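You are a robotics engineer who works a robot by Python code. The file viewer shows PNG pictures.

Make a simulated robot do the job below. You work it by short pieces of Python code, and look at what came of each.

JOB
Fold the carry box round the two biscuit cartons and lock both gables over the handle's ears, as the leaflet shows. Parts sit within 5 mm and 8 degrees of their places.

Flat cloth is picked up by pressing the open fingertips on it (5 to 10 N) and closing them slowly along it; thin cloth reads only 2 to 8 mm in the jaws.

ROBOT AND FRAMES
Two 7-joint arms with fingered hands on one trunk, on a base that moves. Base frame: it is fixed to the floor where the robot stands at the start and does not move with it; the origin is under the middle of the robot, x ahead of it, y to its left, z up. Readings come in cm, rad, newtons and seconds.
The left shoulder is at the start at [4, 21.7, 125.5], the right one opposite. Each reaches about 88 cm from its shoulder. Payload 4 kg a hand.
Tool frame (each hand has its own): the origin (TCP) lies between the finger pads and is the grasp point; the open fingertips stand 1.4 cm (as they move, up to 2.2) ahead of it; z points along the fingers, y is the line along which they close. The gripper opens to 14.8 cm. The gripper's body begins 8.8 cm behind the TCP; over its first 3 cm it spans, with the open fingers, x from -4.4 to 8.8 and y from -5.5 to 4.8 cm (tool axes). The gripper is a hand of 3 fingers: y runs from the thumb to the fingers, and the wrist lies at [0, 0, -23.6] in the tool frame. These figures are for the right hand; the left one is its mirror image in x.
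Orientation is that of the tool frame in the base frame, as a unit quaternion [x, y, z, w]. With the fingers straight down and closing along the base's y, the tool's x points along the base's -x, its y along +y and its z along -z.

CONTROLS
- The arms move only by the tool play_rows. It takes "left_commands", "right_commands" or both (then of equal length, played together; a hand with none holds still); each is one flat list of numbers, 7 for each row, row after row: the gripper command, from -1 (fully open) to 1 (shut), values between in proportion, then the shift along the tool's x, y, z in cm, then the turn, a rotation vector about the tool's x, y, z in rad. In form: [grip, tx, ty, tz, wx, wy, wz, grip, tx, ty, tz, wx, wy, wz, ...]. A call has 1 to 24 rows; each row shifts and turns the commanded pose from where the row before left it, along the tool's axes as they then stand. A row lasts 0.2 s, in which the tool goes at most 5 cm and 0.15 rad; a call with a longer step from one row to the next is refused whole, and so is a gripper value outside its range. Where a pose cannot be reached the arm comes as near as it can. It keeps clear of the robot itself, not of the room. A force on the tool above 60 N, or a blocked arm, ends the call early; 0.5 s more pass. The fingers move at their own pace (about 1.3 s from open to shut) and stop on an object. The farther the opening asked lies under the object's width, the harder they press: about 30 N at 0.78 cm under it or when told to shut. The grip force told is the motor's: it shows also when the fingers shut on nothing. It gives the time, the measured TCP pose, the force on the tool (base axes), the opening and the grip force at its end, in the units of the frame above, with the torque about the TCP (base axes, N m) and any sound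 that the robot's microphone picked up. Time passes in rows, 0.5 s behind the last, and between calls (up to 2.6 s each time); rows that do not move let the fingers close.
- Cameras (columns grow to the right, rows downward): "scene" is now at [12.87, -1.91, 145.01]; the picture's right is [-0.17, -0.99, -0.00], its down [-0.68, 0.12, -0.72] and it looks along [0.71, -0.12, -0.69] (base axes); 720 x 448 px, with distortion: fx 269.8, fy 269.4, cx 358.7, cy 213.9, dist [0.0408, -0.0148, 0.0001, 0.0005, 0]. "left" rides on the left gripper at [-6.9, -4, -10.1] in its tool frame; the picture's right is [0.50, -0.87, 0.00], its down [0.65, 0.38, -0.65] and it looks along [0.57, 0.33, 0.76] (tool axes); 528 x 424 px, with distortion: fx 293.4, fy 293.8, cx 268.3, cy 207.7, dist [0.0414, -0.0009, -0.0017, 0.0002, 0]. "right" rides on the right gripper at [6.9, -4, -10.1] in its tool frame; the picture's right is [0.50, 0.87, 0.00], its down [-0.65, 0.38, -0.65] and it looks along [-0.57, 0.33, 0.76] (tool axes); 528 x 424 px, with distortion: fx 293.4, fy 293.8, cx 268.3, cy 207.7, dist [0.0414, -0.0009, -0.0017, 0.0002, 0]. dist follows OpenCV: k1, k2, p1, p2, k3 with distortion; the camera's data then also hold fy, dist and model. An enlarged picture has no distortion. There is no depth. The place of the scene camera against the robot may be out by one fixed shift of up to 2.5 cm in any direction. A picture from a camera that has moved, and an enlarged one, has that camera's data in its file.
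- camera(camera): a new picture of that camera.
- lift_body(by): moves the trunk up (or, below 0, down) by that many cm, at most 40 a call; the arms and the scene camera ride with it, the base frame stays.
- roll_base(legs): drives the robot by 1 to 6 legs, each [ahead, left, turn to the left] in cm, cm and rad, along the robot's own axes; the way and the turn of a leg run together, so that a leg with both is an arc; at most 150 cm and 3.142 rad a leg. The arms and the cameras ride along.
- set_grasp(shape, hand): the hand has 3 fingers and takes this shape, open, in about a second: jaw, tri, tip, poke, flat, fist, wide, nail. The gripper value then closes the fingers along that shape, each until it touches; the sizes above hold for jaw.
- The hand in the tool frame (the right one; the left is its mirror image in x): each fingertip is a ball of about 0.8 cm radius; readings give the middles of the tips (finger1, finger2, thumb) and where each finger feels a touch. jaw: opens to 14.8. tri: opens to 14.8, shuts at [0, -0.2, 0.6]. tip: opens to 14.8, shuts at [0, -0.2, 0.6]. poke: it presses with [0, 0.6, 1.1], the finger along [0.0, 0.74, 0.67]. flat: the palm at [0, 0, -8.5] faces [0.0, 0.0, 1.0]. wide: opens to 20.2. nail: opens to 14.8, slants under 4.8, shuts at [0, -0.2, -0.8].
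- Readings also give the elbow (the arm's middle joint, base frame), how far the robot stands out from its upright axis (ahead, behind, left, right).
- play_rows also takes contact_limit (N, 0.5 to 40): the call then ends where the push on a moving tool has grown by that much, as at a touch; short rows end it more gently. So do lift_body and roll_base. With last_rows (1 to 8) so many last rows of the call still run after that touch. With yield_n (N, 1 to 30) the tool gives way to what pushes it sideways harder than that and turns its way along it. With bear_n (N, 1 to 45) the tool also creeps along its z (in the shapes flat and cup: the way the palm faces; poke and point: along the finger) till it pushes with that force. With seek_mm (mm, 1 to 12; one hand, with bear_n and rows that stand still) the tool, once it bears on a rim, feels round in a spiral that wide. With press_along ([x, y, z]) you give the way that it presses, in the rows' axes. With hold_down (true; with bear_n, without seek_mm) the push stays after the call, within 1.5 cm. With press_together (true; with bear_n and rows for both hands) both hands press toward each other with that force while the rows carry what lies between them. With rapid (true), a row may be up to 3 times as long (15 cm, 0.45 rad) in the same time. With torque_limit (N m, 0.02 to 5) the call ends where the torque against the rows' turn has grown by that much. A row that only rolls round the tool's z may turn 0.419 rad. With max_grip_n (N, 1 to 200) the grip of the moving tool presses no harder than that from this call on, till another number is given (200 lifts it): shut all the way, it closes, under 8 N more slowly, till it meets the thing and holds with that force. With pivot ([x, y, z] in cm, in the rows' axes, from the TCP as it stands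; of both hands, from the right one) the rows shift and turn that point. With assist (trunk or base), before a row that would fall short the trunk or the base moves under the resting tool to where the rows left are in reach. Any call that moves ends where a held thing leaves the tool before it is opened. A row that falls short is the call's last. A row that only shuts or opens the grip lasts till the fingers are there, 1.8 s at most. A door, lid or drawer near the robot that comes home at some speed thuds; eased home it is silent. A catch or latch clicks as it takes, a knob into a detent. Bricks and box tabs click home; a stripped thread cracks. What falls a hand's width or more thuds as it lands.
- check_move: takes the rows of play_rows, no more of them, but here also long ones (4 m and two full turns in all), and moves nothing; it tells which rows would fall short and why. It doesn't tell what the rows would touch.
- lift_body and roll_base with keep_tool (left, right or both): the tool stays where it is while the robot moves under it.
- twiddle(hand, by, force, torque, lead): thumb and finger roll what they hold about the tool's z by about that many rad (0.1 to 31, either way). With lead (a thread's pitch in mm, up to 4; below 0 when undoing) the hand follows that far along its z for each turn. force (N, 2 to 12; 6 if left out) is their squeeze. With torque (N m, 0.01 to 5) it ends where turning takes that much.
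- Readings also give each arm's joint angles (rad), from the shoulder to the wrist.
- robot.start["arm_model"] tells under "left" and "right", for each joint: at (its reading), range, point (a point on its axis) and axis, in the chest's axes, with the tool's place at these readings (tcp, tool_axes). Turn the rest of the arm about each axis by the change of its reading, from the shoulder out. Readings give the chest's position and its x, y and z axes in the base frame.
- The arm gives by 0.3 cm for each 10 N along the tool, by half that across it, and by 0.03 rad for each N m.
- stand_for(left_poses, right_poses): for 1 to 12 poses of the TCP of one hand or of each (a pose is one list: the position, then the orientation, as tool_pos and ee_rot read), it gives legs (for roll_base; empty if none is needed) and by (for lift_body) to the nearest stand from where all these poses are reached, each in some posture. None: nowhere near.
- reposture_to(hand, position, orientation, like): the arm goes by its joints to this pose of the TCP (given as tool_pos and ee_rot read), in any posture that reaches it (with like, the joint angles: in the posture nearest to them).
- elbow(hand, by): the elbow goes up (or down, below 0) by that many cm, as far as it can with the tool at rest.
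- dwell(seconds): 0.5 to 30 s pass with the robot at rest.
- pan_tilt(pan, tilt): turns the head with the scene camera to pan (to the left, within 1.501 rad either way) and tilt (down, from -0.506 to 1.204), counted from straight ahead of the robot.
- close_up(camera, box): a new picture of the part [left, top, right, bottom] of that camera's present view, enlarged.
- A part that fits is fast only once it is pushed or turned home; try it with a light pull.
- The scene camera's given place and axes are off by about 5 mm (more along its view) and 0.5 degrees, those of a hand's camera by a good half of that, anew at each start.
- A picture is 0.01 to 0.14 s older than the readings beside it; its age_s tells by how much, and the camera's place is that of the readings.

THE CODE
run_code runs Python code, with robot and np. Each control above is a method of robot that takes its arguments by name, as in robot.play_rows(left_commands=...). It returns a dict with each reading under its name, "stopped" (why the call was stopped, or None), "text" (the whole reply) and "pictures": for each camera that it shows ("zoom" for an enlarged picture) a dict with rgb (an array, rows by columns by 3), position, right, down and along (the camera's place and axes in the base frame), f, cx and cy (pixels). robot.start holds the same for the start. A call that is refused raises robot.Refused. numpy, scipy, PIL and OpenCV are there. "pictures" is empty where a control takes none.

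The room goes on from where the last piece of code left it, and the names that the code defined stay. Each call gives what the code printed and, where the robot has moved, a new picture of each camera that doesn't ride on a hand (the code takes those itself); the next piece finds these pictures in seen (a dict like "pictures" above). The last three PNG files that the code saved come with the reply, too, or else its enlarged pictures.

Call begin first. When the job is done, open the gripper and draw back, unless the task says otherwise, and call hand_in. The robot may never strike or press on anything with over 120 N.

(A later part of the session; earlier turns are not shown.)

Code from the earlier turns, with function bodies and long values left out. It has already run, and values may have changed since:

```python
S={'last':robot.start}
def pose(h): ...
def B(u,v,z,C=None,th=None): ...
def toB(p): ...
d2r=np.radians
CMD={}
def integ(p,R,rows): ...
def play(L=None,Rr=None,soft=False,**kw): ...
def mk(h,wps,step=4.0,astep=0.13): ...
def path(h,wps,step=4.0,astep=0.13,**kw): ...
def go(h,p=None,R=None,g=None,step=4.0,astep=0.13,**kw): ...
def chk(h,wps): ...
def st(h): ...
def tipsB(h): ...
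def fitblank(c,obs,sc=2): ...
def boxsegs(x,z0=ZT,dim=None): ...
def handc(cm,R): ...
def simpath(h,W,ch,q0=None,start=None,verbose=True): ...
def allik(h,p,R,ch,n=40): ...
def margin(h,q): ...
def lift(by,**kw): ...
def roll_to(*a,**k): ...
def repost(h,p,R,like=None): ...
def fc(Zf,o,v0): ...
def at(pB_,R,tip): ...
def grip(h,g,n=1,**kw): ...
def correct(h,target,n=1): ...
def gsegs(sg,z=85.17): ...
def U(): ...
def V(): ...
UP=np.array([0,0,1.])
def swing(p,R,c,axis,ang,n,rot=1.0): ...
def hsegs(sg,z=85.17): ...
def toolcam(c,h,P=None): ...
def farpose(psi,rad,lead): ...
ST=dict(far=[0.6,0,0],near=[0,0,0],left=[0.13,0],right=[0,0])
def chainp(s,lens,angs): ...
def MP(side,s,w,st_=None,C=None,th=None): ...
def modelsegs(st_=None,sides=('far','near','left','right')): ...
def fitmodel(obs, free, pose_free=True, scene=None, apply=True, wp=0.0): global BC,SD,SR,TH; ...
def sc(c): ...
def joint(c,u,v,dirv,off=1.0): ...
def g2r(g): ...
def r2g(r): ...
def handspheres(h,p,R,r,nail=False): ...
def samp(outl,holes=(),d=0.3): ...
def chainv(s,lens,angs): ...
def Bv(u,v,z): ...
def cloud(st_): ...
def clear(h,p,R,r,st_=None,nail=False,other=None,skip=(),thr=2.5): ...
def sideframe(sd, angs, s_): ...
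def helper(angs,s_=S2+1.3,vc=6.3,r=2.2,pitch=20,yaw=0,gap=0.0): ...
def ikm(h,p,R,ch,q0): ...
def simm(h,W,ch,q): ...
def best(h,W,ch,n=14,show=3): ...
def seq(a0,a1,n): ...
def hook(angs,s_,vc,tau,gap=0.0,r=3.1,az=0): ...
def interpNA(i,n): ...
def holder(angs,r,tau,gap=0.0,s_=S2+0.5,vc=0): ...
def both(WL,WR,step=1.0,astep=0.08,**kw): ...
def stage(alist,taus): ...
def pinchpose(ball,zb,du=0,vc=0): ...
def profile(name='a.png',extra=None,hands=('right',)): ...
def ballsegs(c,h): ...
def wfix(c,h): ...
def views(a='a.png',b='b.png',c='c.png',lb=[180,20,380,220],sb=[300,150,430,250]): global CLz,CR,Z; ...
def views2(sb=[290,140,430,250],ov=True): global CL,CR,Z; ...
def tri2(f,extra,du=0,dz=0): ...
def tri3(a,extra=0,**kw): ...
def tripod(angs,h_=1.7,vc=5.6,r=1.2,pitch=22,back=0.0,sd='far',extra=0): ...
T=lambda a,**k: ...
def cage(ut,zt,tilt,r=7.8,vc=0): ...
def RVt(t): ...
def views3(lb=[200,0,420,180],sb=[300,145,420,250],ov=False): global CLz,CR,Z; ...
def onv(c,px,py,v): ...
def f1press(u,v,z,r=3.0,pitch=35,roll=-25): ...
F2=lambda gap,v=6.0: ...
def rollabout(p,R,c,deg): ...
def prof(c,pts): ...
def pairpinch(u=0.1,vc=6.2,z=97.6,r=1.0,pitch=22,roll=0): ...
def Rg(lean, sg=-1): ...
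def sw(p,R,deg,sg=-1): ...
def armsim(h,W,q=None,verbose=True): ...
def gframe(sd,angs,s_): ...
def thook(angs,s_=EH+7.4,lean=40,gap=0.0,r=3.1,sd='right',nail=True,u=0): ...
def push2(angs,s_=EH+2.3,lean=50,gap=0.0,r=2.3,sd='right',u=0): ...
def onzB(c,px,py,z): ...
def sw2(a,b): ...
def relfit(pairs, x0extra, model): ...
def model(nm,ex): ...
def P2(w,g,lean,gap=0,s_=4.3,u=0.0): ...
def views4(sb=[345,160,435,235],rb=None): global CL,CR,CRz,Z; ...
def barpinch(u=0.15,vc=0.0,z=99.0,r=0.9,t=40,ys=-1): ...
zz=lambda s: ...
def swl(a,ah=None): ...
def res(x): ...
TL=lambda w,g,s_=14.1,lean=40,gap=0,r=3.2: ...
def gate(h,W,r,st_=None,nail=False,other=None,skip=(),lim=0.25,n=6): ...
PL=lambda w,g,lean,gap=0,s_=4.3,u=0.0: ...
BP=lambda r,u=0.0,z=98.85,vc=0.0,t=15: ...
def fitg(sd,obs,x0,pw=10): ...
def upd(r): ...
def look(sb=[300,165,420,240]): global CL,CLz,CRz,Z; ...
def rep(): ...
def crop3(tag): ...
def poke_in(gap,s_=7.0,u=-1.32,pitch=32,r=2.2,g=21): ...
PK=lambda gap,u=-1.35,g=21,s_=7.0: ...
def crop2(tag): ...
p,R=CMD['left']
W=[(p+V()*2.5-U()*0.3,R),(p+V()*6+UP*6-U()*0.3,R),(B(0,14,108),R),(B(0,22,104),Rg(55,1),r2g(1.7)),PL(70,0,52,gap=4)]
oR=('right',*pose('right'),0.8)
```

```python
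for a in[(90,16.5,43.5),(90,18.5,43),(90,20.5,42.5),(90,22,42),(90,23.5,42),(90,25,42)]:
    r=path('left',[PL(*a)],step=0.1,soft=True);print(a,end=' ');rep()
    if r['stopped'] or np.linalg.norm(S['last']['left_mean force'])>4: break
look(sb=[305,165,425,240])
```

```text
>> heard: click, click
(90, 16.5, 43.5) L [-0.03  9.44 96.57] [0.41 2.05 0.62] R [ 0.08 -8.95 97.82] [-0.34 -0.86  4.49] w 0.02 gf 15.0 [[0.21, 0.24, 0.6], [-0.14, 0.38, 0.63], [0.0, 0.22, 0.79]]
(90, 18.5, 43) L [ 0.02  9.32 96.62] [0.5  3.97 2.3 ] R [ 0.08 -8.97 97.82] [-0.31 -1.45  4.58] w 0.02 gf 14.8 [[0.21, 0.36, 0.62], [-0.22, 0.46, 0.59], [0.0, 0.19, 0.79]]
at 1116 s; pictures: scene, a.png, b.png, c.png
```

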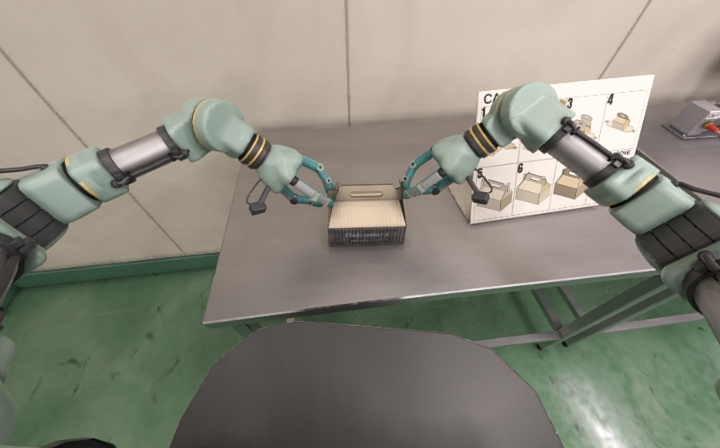

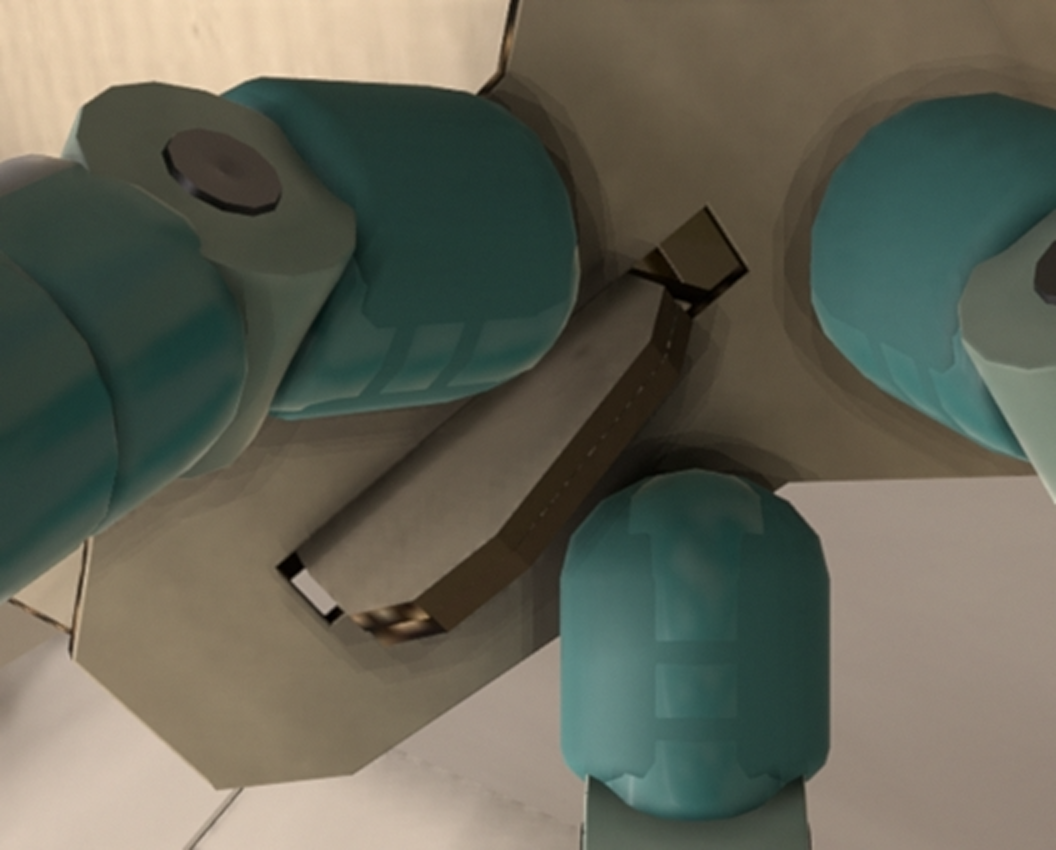

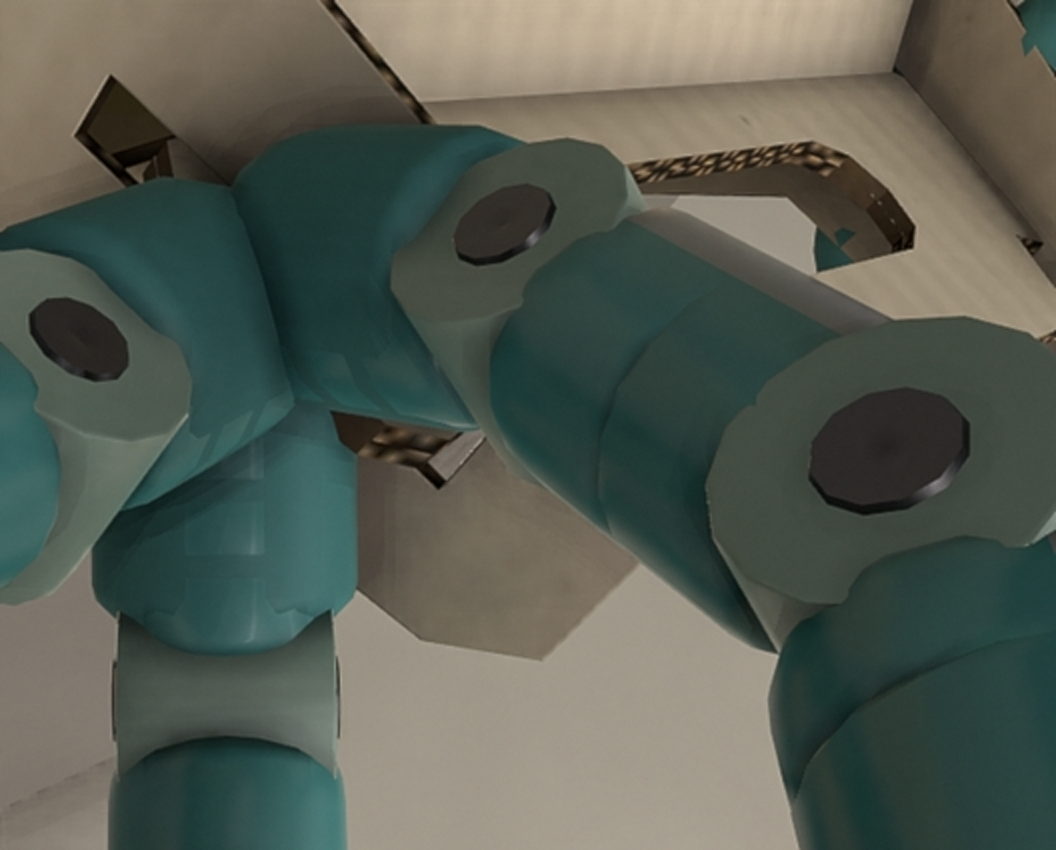

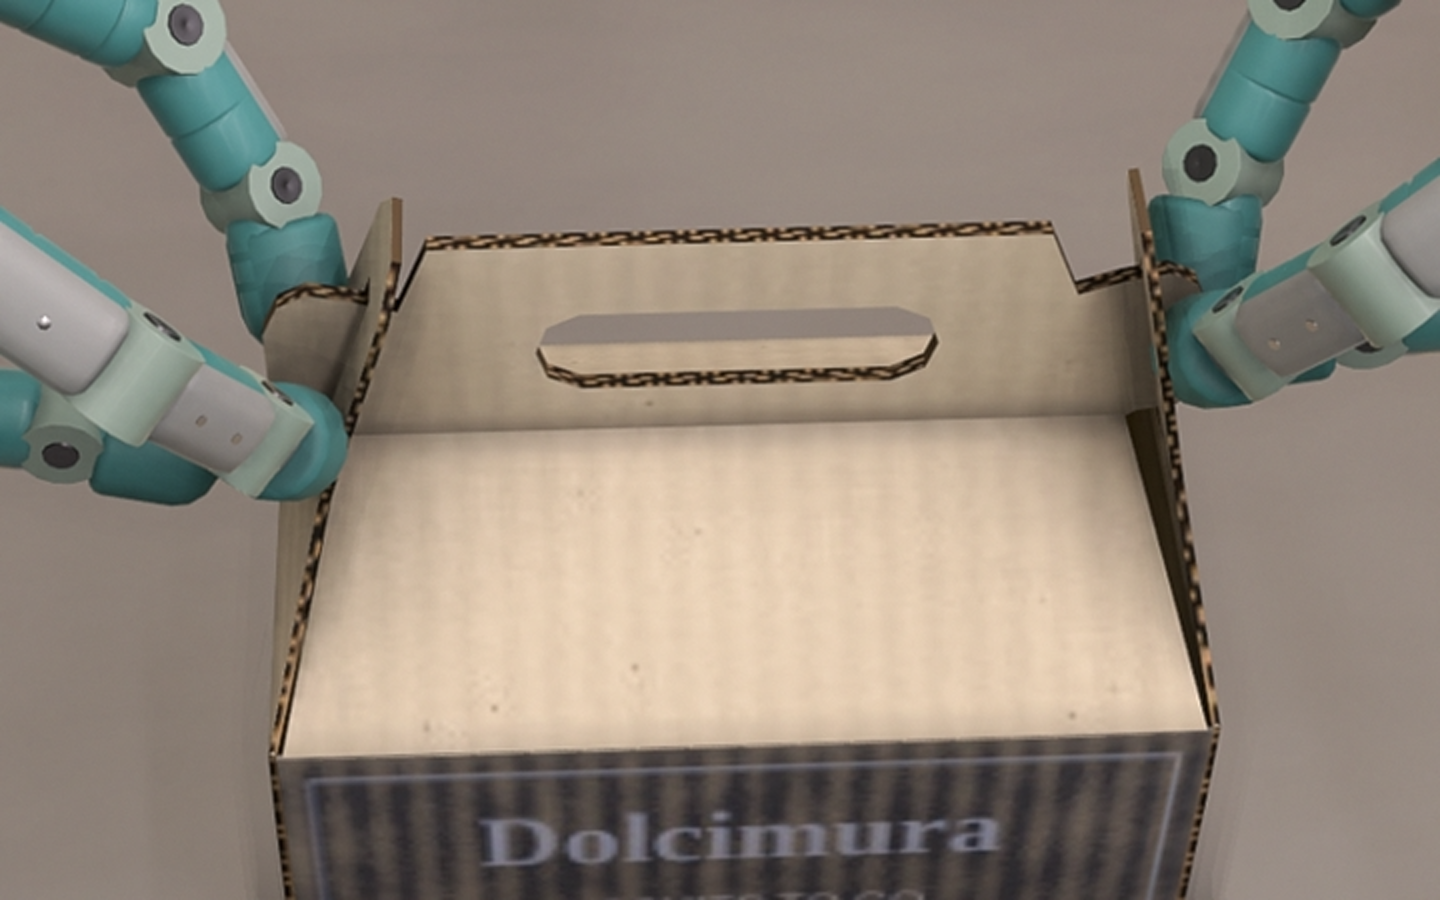

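```python
ST['left']=[d2r(90),d2r(20.5)]
go('left',CMD['left'][0]+V()*0.2,CMD['left'][1],step=0.1,soft=True)
go('right',CMD['right'][0]+UP*0.4,CMD['right'][1],step=0.13,soft=True);rep();print(tipsB('right'))
crop3('a')
p,R=CMD['right']
grip('right',1,2,max_grip_n=6,soft=True)
go('right',p-V()*0.35,R,g=r2g(1.7),step=0.12,soft=True);grip('right',r2g(1.7),2,soft=True);rep();print(tipsB('right'))
print(toB(P2(90,10,42,u=0.08)[0]))
r=path('right',[P2(90,10,42,u=0.08)],step=0.2,contact_limit=2.5,soft=True);rep();print(tipsB('right'))
look(sb=[305,165,425,240])
```

```text
L [ 0.13  9.49 96.67] [-0.23  1.95  0.38] R [ 0.04 -8.73 98.03] [-0.12 -1.74 -0.09] w 0.02 gf 14.3 [[0.2, 0.36, 0.62], [-0.18, 0.28, 0.56], [0.02, 0.22, 0.83]]
[[-0.5  -8.23 97.77]
 [ 0.71 -8.26 97.75]
 [ 0.05 -8.68 97.5 ]]
L [ 0.12  9.45 96.63] [0.12 0.38 0.29] R [ 0.08 -9.33 98.09] [ 0.21 -0.19 -0.33] w 2.17 gf 0.1 None
[[ -1.49  -8.39  98.28]
 [  1.6   -8.38  98.3 ]
 [  0.08 -10.25  96.48]]
[ 0.08 -9.72 96.52]
L [ 0.12  9.44 96.63] [ 0.56 -0.16  0.16] R [-0.02 -9.93 96.37] [-0.17 -0.2  -0.37] w 2.18 gf 0.1 None
[[ -1.6   -9.01  96.57]
 [  1.49  -8.97  96.58]
 [ -0.02 -10.85  94.76]]
at 1125 s; pictures: scene, a.png, b.png, c.png
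```

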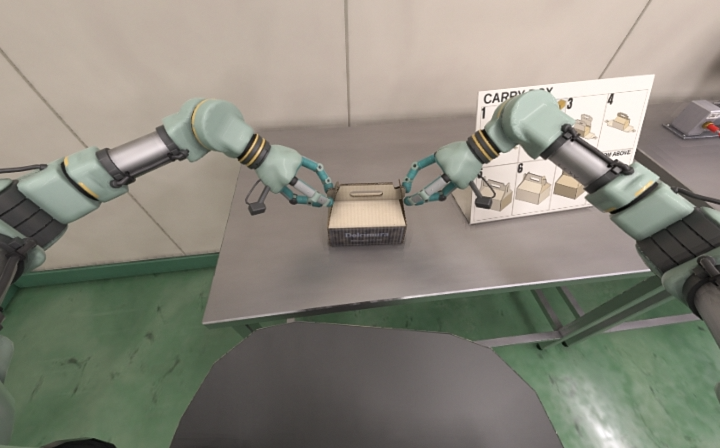

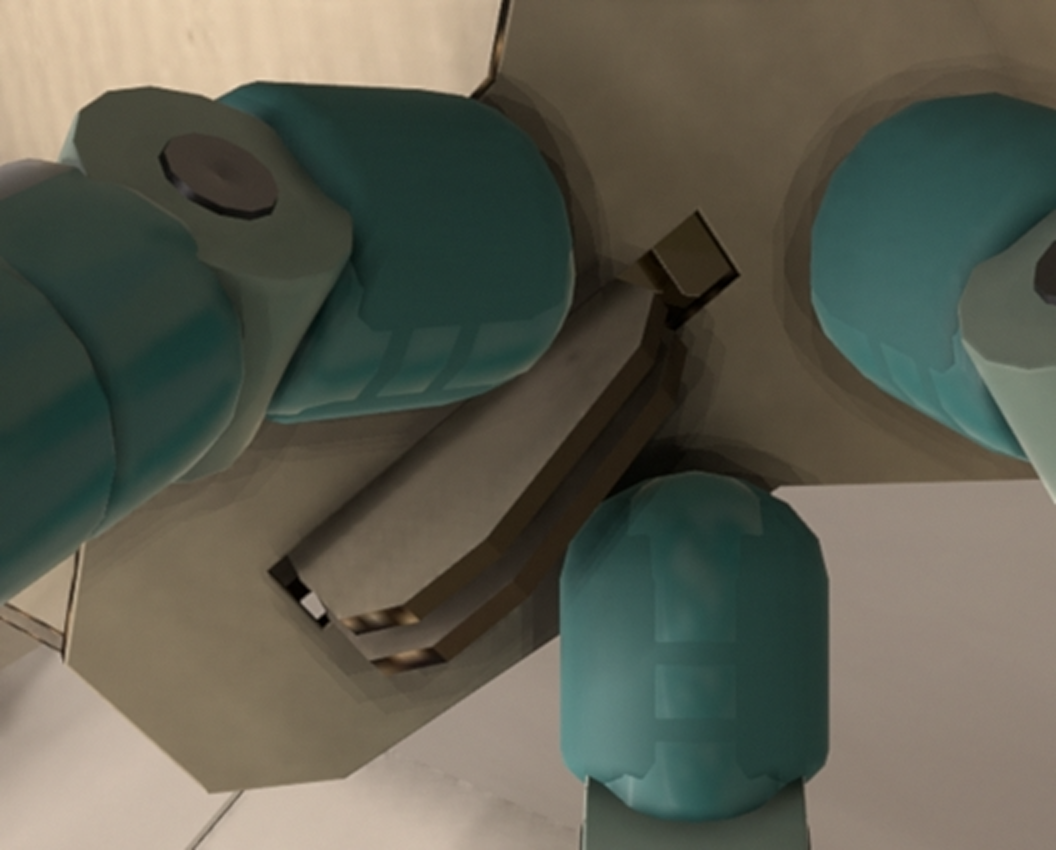

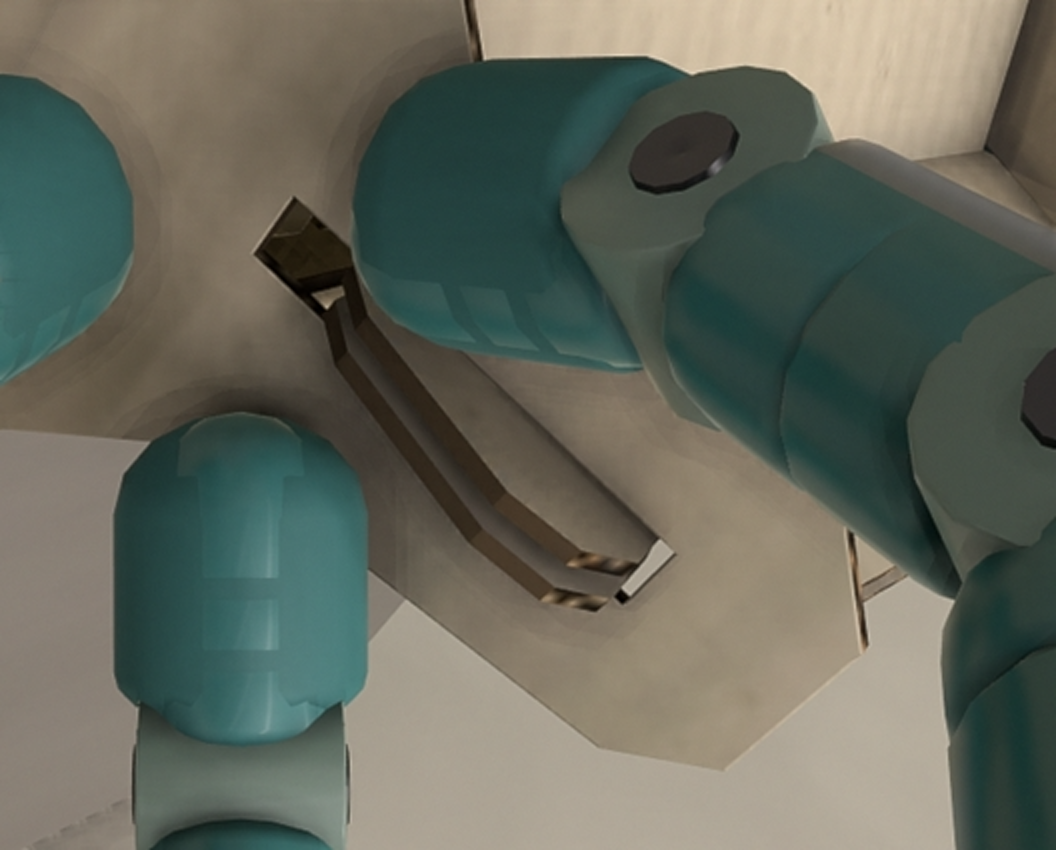

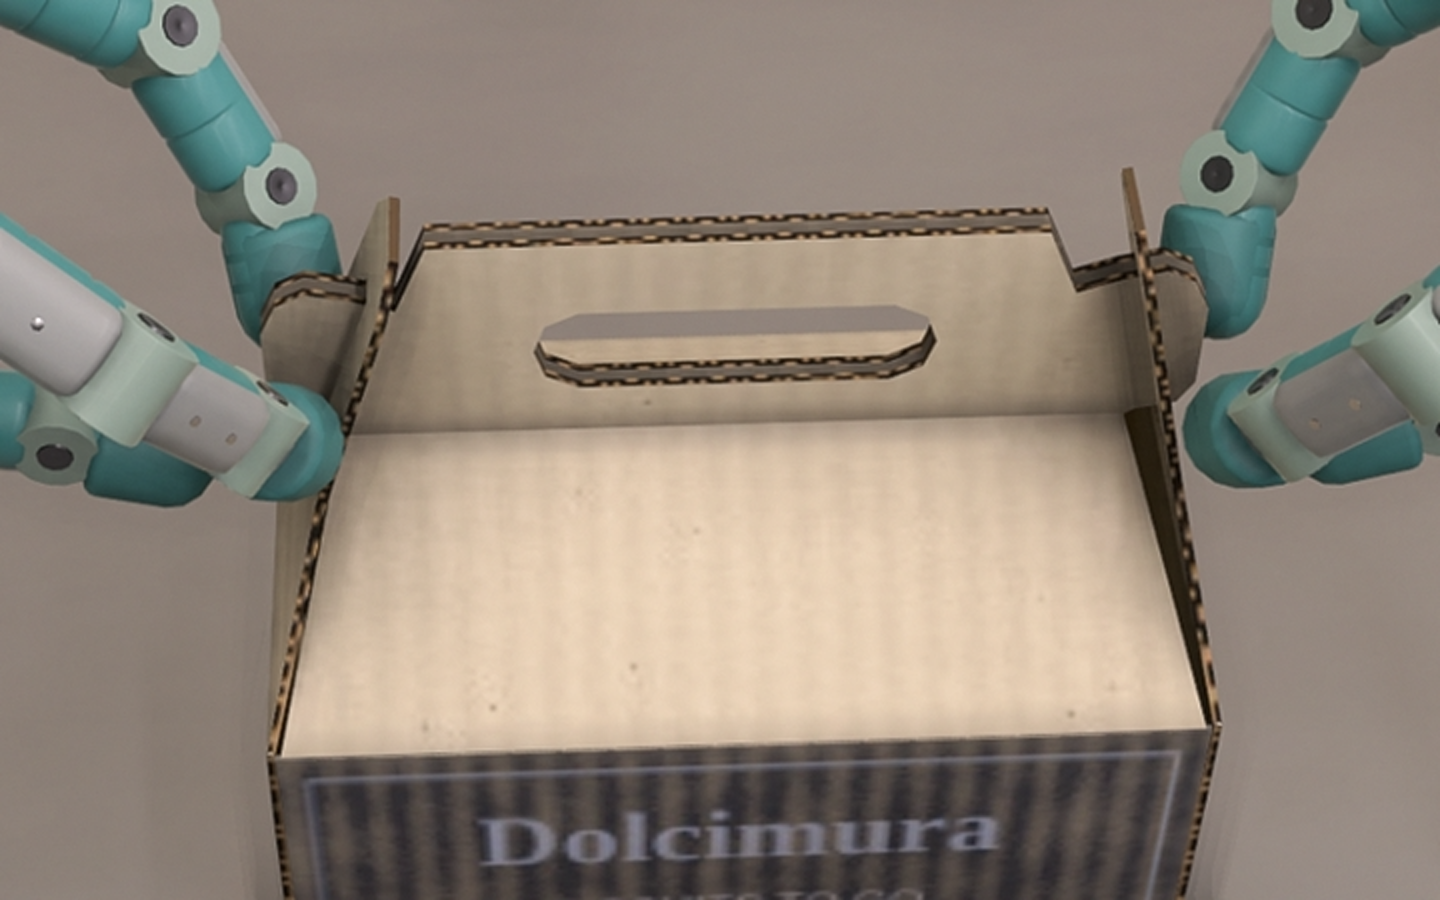

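```python
for g in(12,14,16,18,19.5,21,22.5,24,25.5):
    r=path('right',[P2(90,g,42,u=0.1)],step=0.1,soft=True);print(g,end=' ');rep()
    if r['stopped'] or np.linalg.norm(S['last']['right_mean force'])>4.5: break
look(sb=[305,165,425,240])
```

```text
12 L [ 0.12  9.44 96.63] [ 0.36 -0.11  0.04] R [ 0.07 -9.68 96.4 ] [0.36 0.16 0.06] w 2.18 gf 0.0 None
14 L [ 0.12  9.44 96.63] [ 0.1   0.24 -0.15] R [ 0.09 -9.54 96.4 ] [-0.17  0.23 -0.26] w 2.18 gf 0.1 None
16 L [ 0.12  9.44 96.63] [-0.25  0.37  0.14] R [-0.08 -9.6  96.41] [ 0.01 -0.2  -0.25] w 2.18 gf 0.0 None
18 L [ 0.12  9.44 96.63] [ 0.35  0.32 -0.21] R [ 0.08 -9.31 96.46] [-0.02 -0.52  0.05] w 2.12 gf 0.0 [[1.18, 1.18, 1.49], None, None]
  >> heard: click, click
19.5   >> heard: click
L [ 0.12  9.44 96.63] [-0.08  0.43  0.56] R [-0.05 -9.   96.42] [ 0.11 -0.71  0.11] w 2.06 gf 0.1 [[1.19, 1.29, 1.54], None, None]
21 L [ 0.11  9.44 96.64] [0.03 0.79 0.21] R [ 0.02 -9.09 96.6 ] [-0.07 -1.07  1.07] w 2.09 gf 0.0 [[1.17, 1.22, 1.47], None, None]
22.5 L [ 0.12  9.44 96.64] [0.08 1.11 0.24] R [-0.06 -9.06 96.46] [-0.73 -2.34  2.07] w 2.15 gf 0.0 [[1.21, 1.27, 1.47], [-1.21, 1.17, 1.52], None]
24 L [ 0.09  9.47 96.67] [0.15 2.02 0.71] R [ 0.09 -8.97 96.37] [-0.95 -4.    3.16] w 1.99 gf 0.1 [[1.15, 1.2, 1.51], [-1.22, 1.19, 1.5], None]
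at 1135 s; pictures: scene, a.png, b.png, c.png
```

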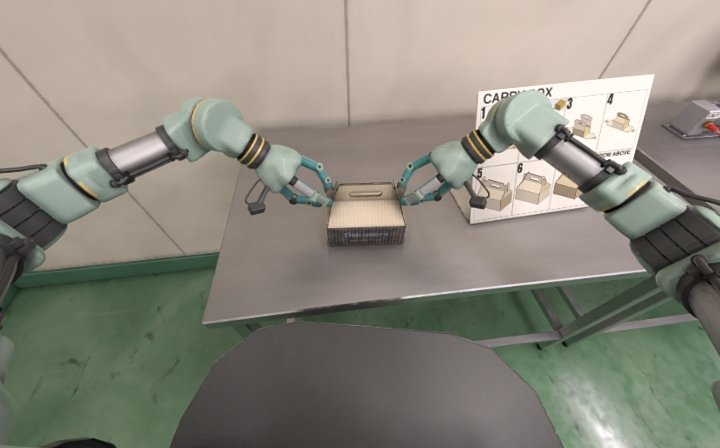

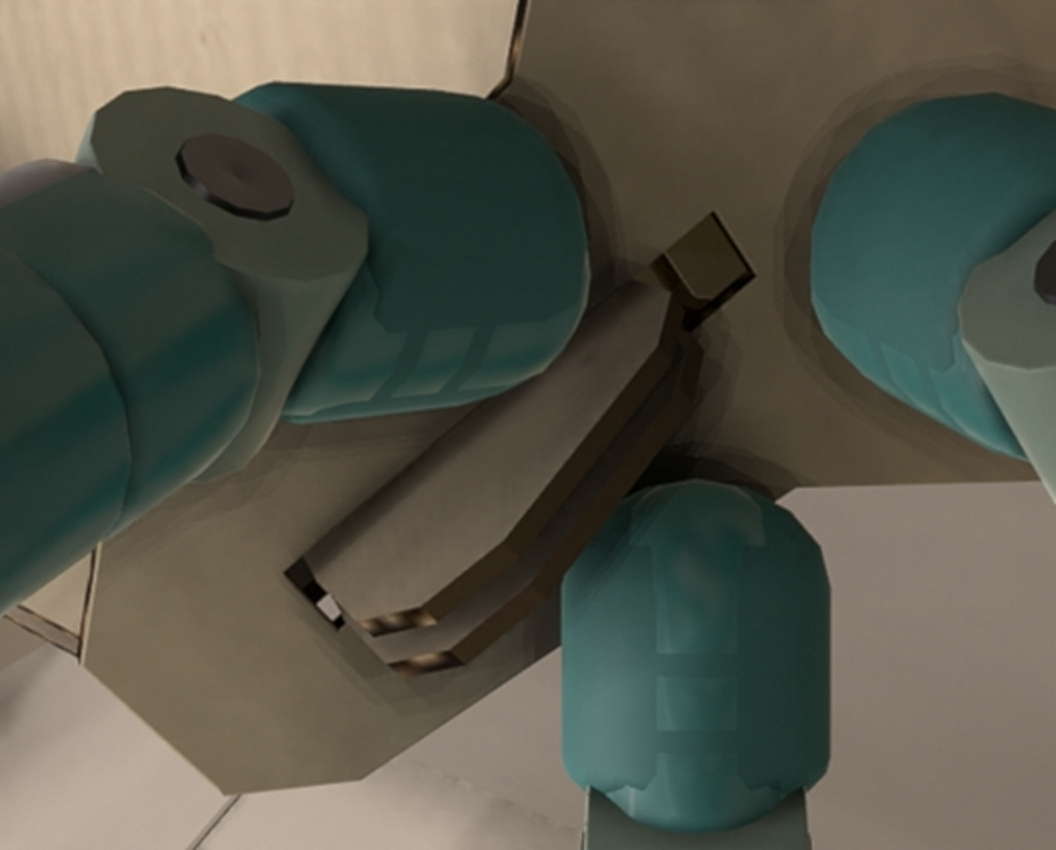

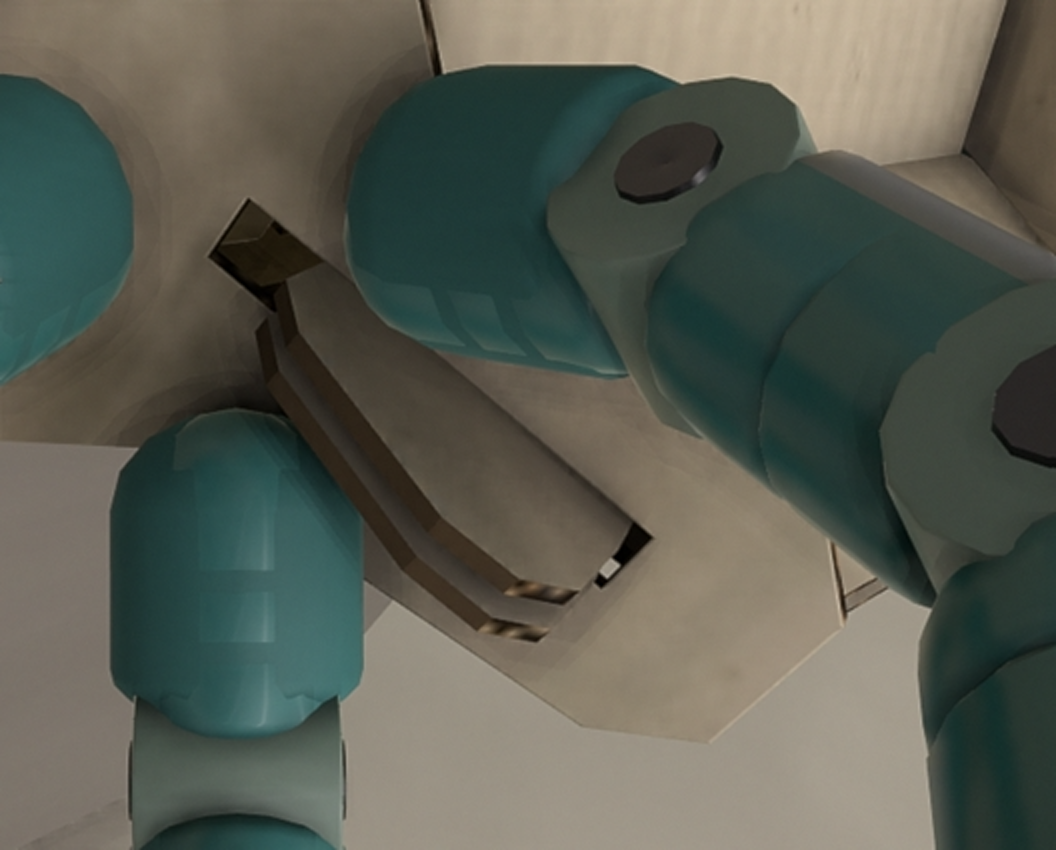

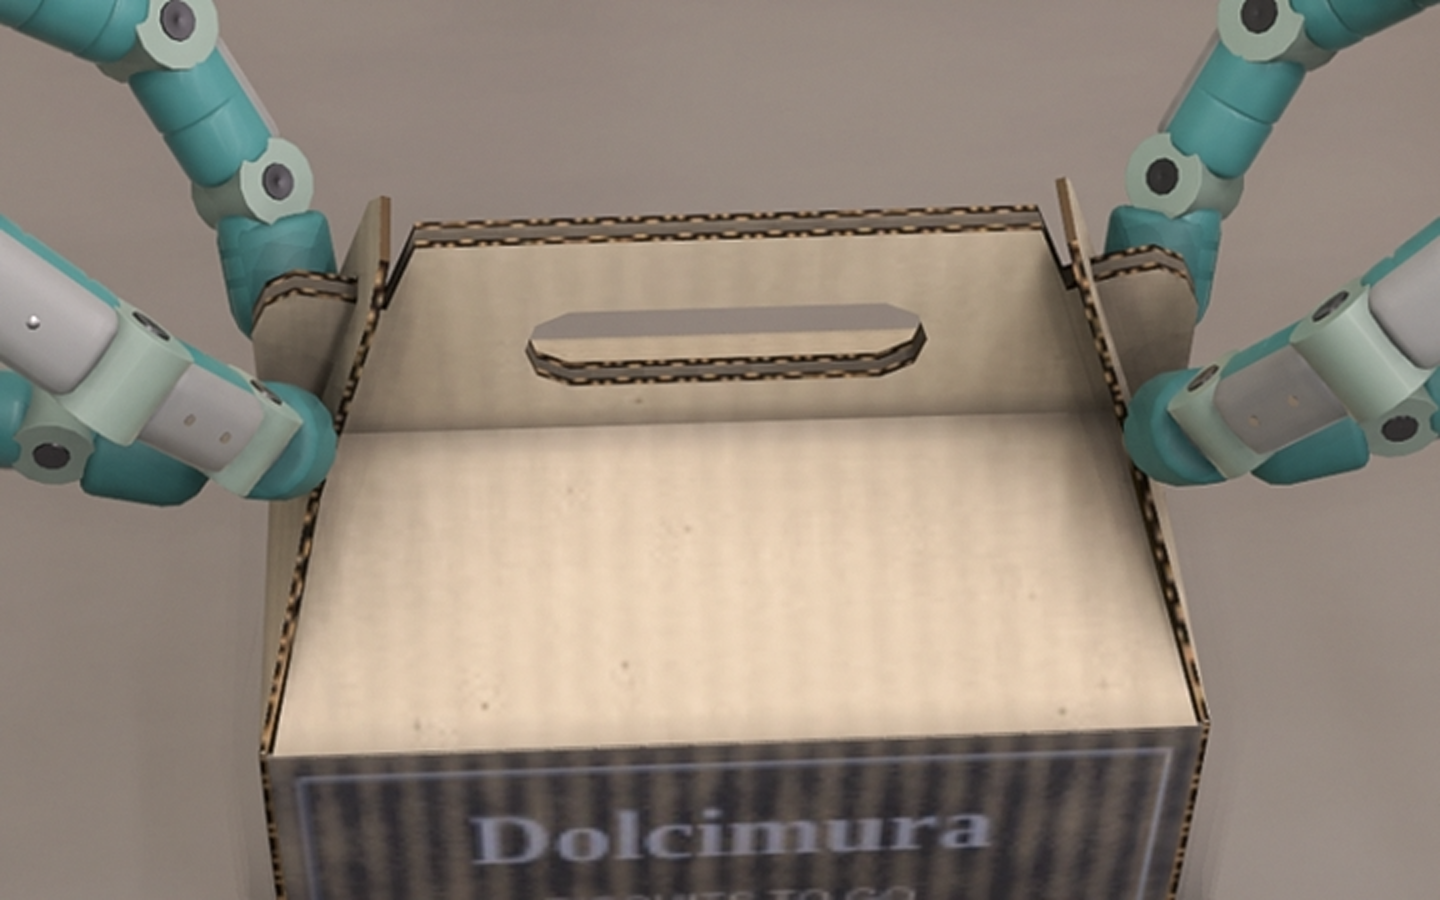

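```python
for i in range(4):
    pl,Rl=CMD['left'];pr,Rr_=CMD['right']
    r=both([(pl-V()*0.13-UP*0.02,Rl)],[(pr+V()*0.09,Rr_)],step=0.07,soft=True);rep()
    if r['stopped'] or abs(S['last']['left_mean force'][1])>6.3 or abs(S['last']['right_mean force'][1])>7.5: break
upd(robot.dwell(seconds=3))
look(sb=[305,165,425,240])
```

```text
L [ 0.13  9.42 96.63] [0.32 4.46 1.59] R [ 0.12 -8.88 96.4 ] [-0.39 -4.33  2.75] w 2.15 gf 0.1 [[1.3, 1.13, 1.48], [-1.23, 1.15, 1.52], None]
L [-0.01  9.22 96.63] [0.   4.52 0.81] R [ 0.13 -8.88 96.4 ] [-0.47 -4.39  1.5 ] w 2.05 gf 0.0 [[1.28, 1.32, 1.45], [-1.2, 1.27, 1.46], None]
L [-0.01  9.19 96.63] [1.02 6.27 1.59] R [ 0.06 -8.78 96.4 ] [-0.57 -5.5   1.59] w 2.09 gf 0.2 [[1.21, 1.12, 1.47], [-1.25, 1.16, 1.56], None]
  >> heard: click, click
L [ 0.03  9.16 96.58] [0.84 6.52 1.33] R [ 0.07 -8.8  96.37] [-0.34 -6.28  1.42] w 2.13 gf 0.1 [[1.2, 1.19, 1.53], [-1.23, 1.26, 1.5], None]
  >> heard: click, click, click, click, click, click, click, click
at 1144 s; pictures: scene, a.png, b.png, c.png
```

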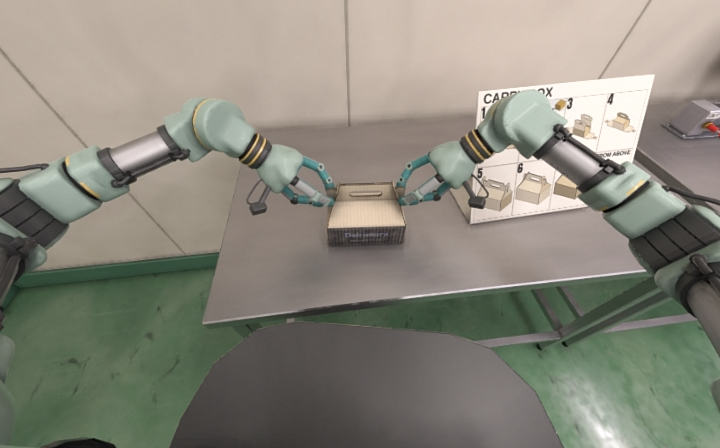

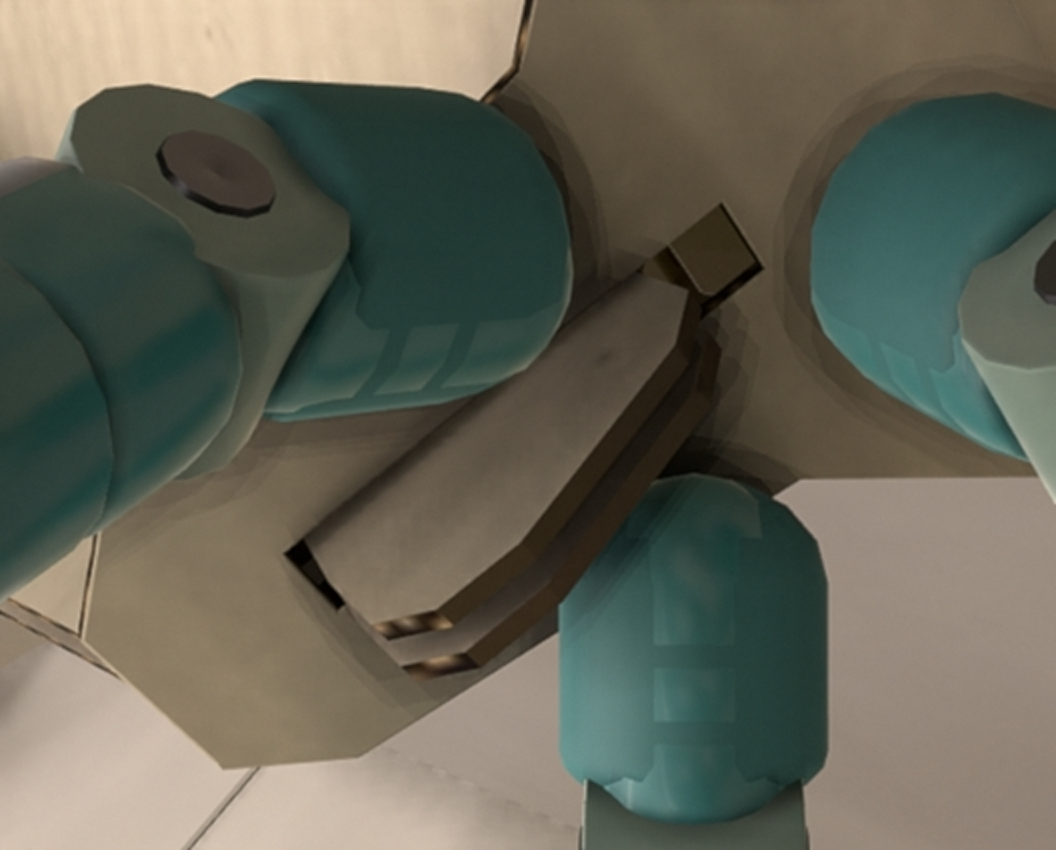

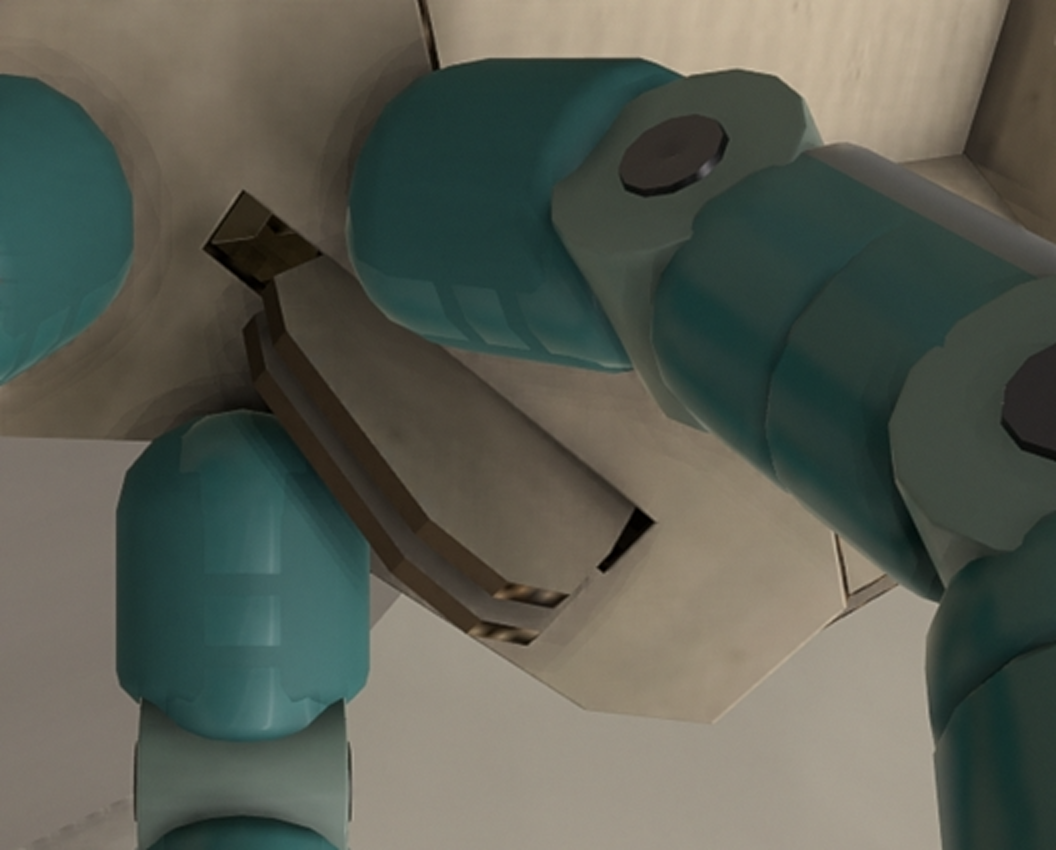

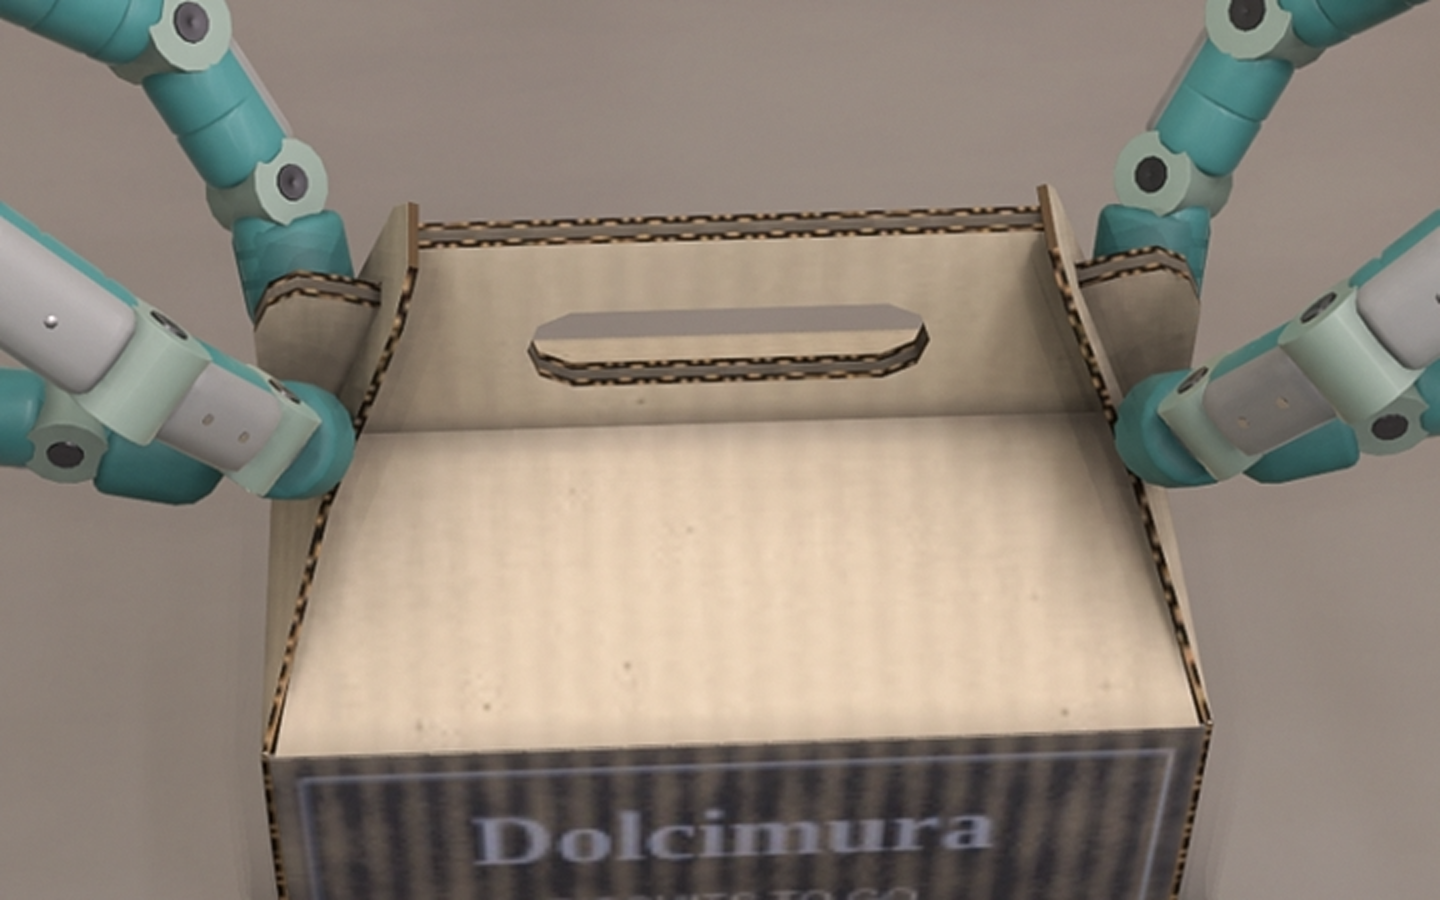

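```python
for d_ in(0.15,0.15,0.15,0.15,0.3,0.6):
    pl,Rl=CMD['left'];pr,Rr_=CMD['right']
    r=both([(pl+V()*d_+UP*d_*0.3,Rl)],[(pr-V()*d_+UP*d_*0.3,Rr_)],step=0.08 if d_<0.3 else 0.15,soft=True);rep()
look(sb=[305,165,425,240])
```

```text
L [ 0.16  9.09 96.69] [1.16 6.25 0.6 ] R [-0.15 -8.83 96.37] [-0.35 -5.59  1.55] w 2.04 gf 0.0 [[1.15, 1.32, 1.49], [-1.23, 1.33, 1.45], None]
L [ 0.19  9.06 96.67] [0.03 4.13 0.53] R [-0.12 -8.85 96.42] [ 0.33 -3.89  0.36] w 2.04 gf 0.1 [[1.14, 1.36, 1.48], None, None]
L [ 0.02  9.27 96.63] [-0.15  0.21  0.33] R [ 0.07 -9.01 96.38] [-0.23 -0.81  0.6 ] w 2.02 gf 0.1 [[1.31, 1.39, 1.57], None, None]
L [ 0.08  9.49 96.68] [-0.27 -0.08  0.01] R [ 0.02 -9.06 96.55] [-0.62 -0.12 -0.43] w 2.09 gf 0.1 None
L [-0.01  9.66 96.73] [0.   0.08 0.06] R [ 0.06 -9.42 96.65] [-0.13  0.31 -0.11] w 2.09 gf 0.2 None
L [ 0.03 10.47 97.05] [-0.37 -0.02 -0.09] R [  0.14 -10.07  96.78] [ 0.13 -0.05  0.1 ] w 2.09 gf 0.1 None
at 1153 s; pictures: scene, a.png, b.png, c.png
```

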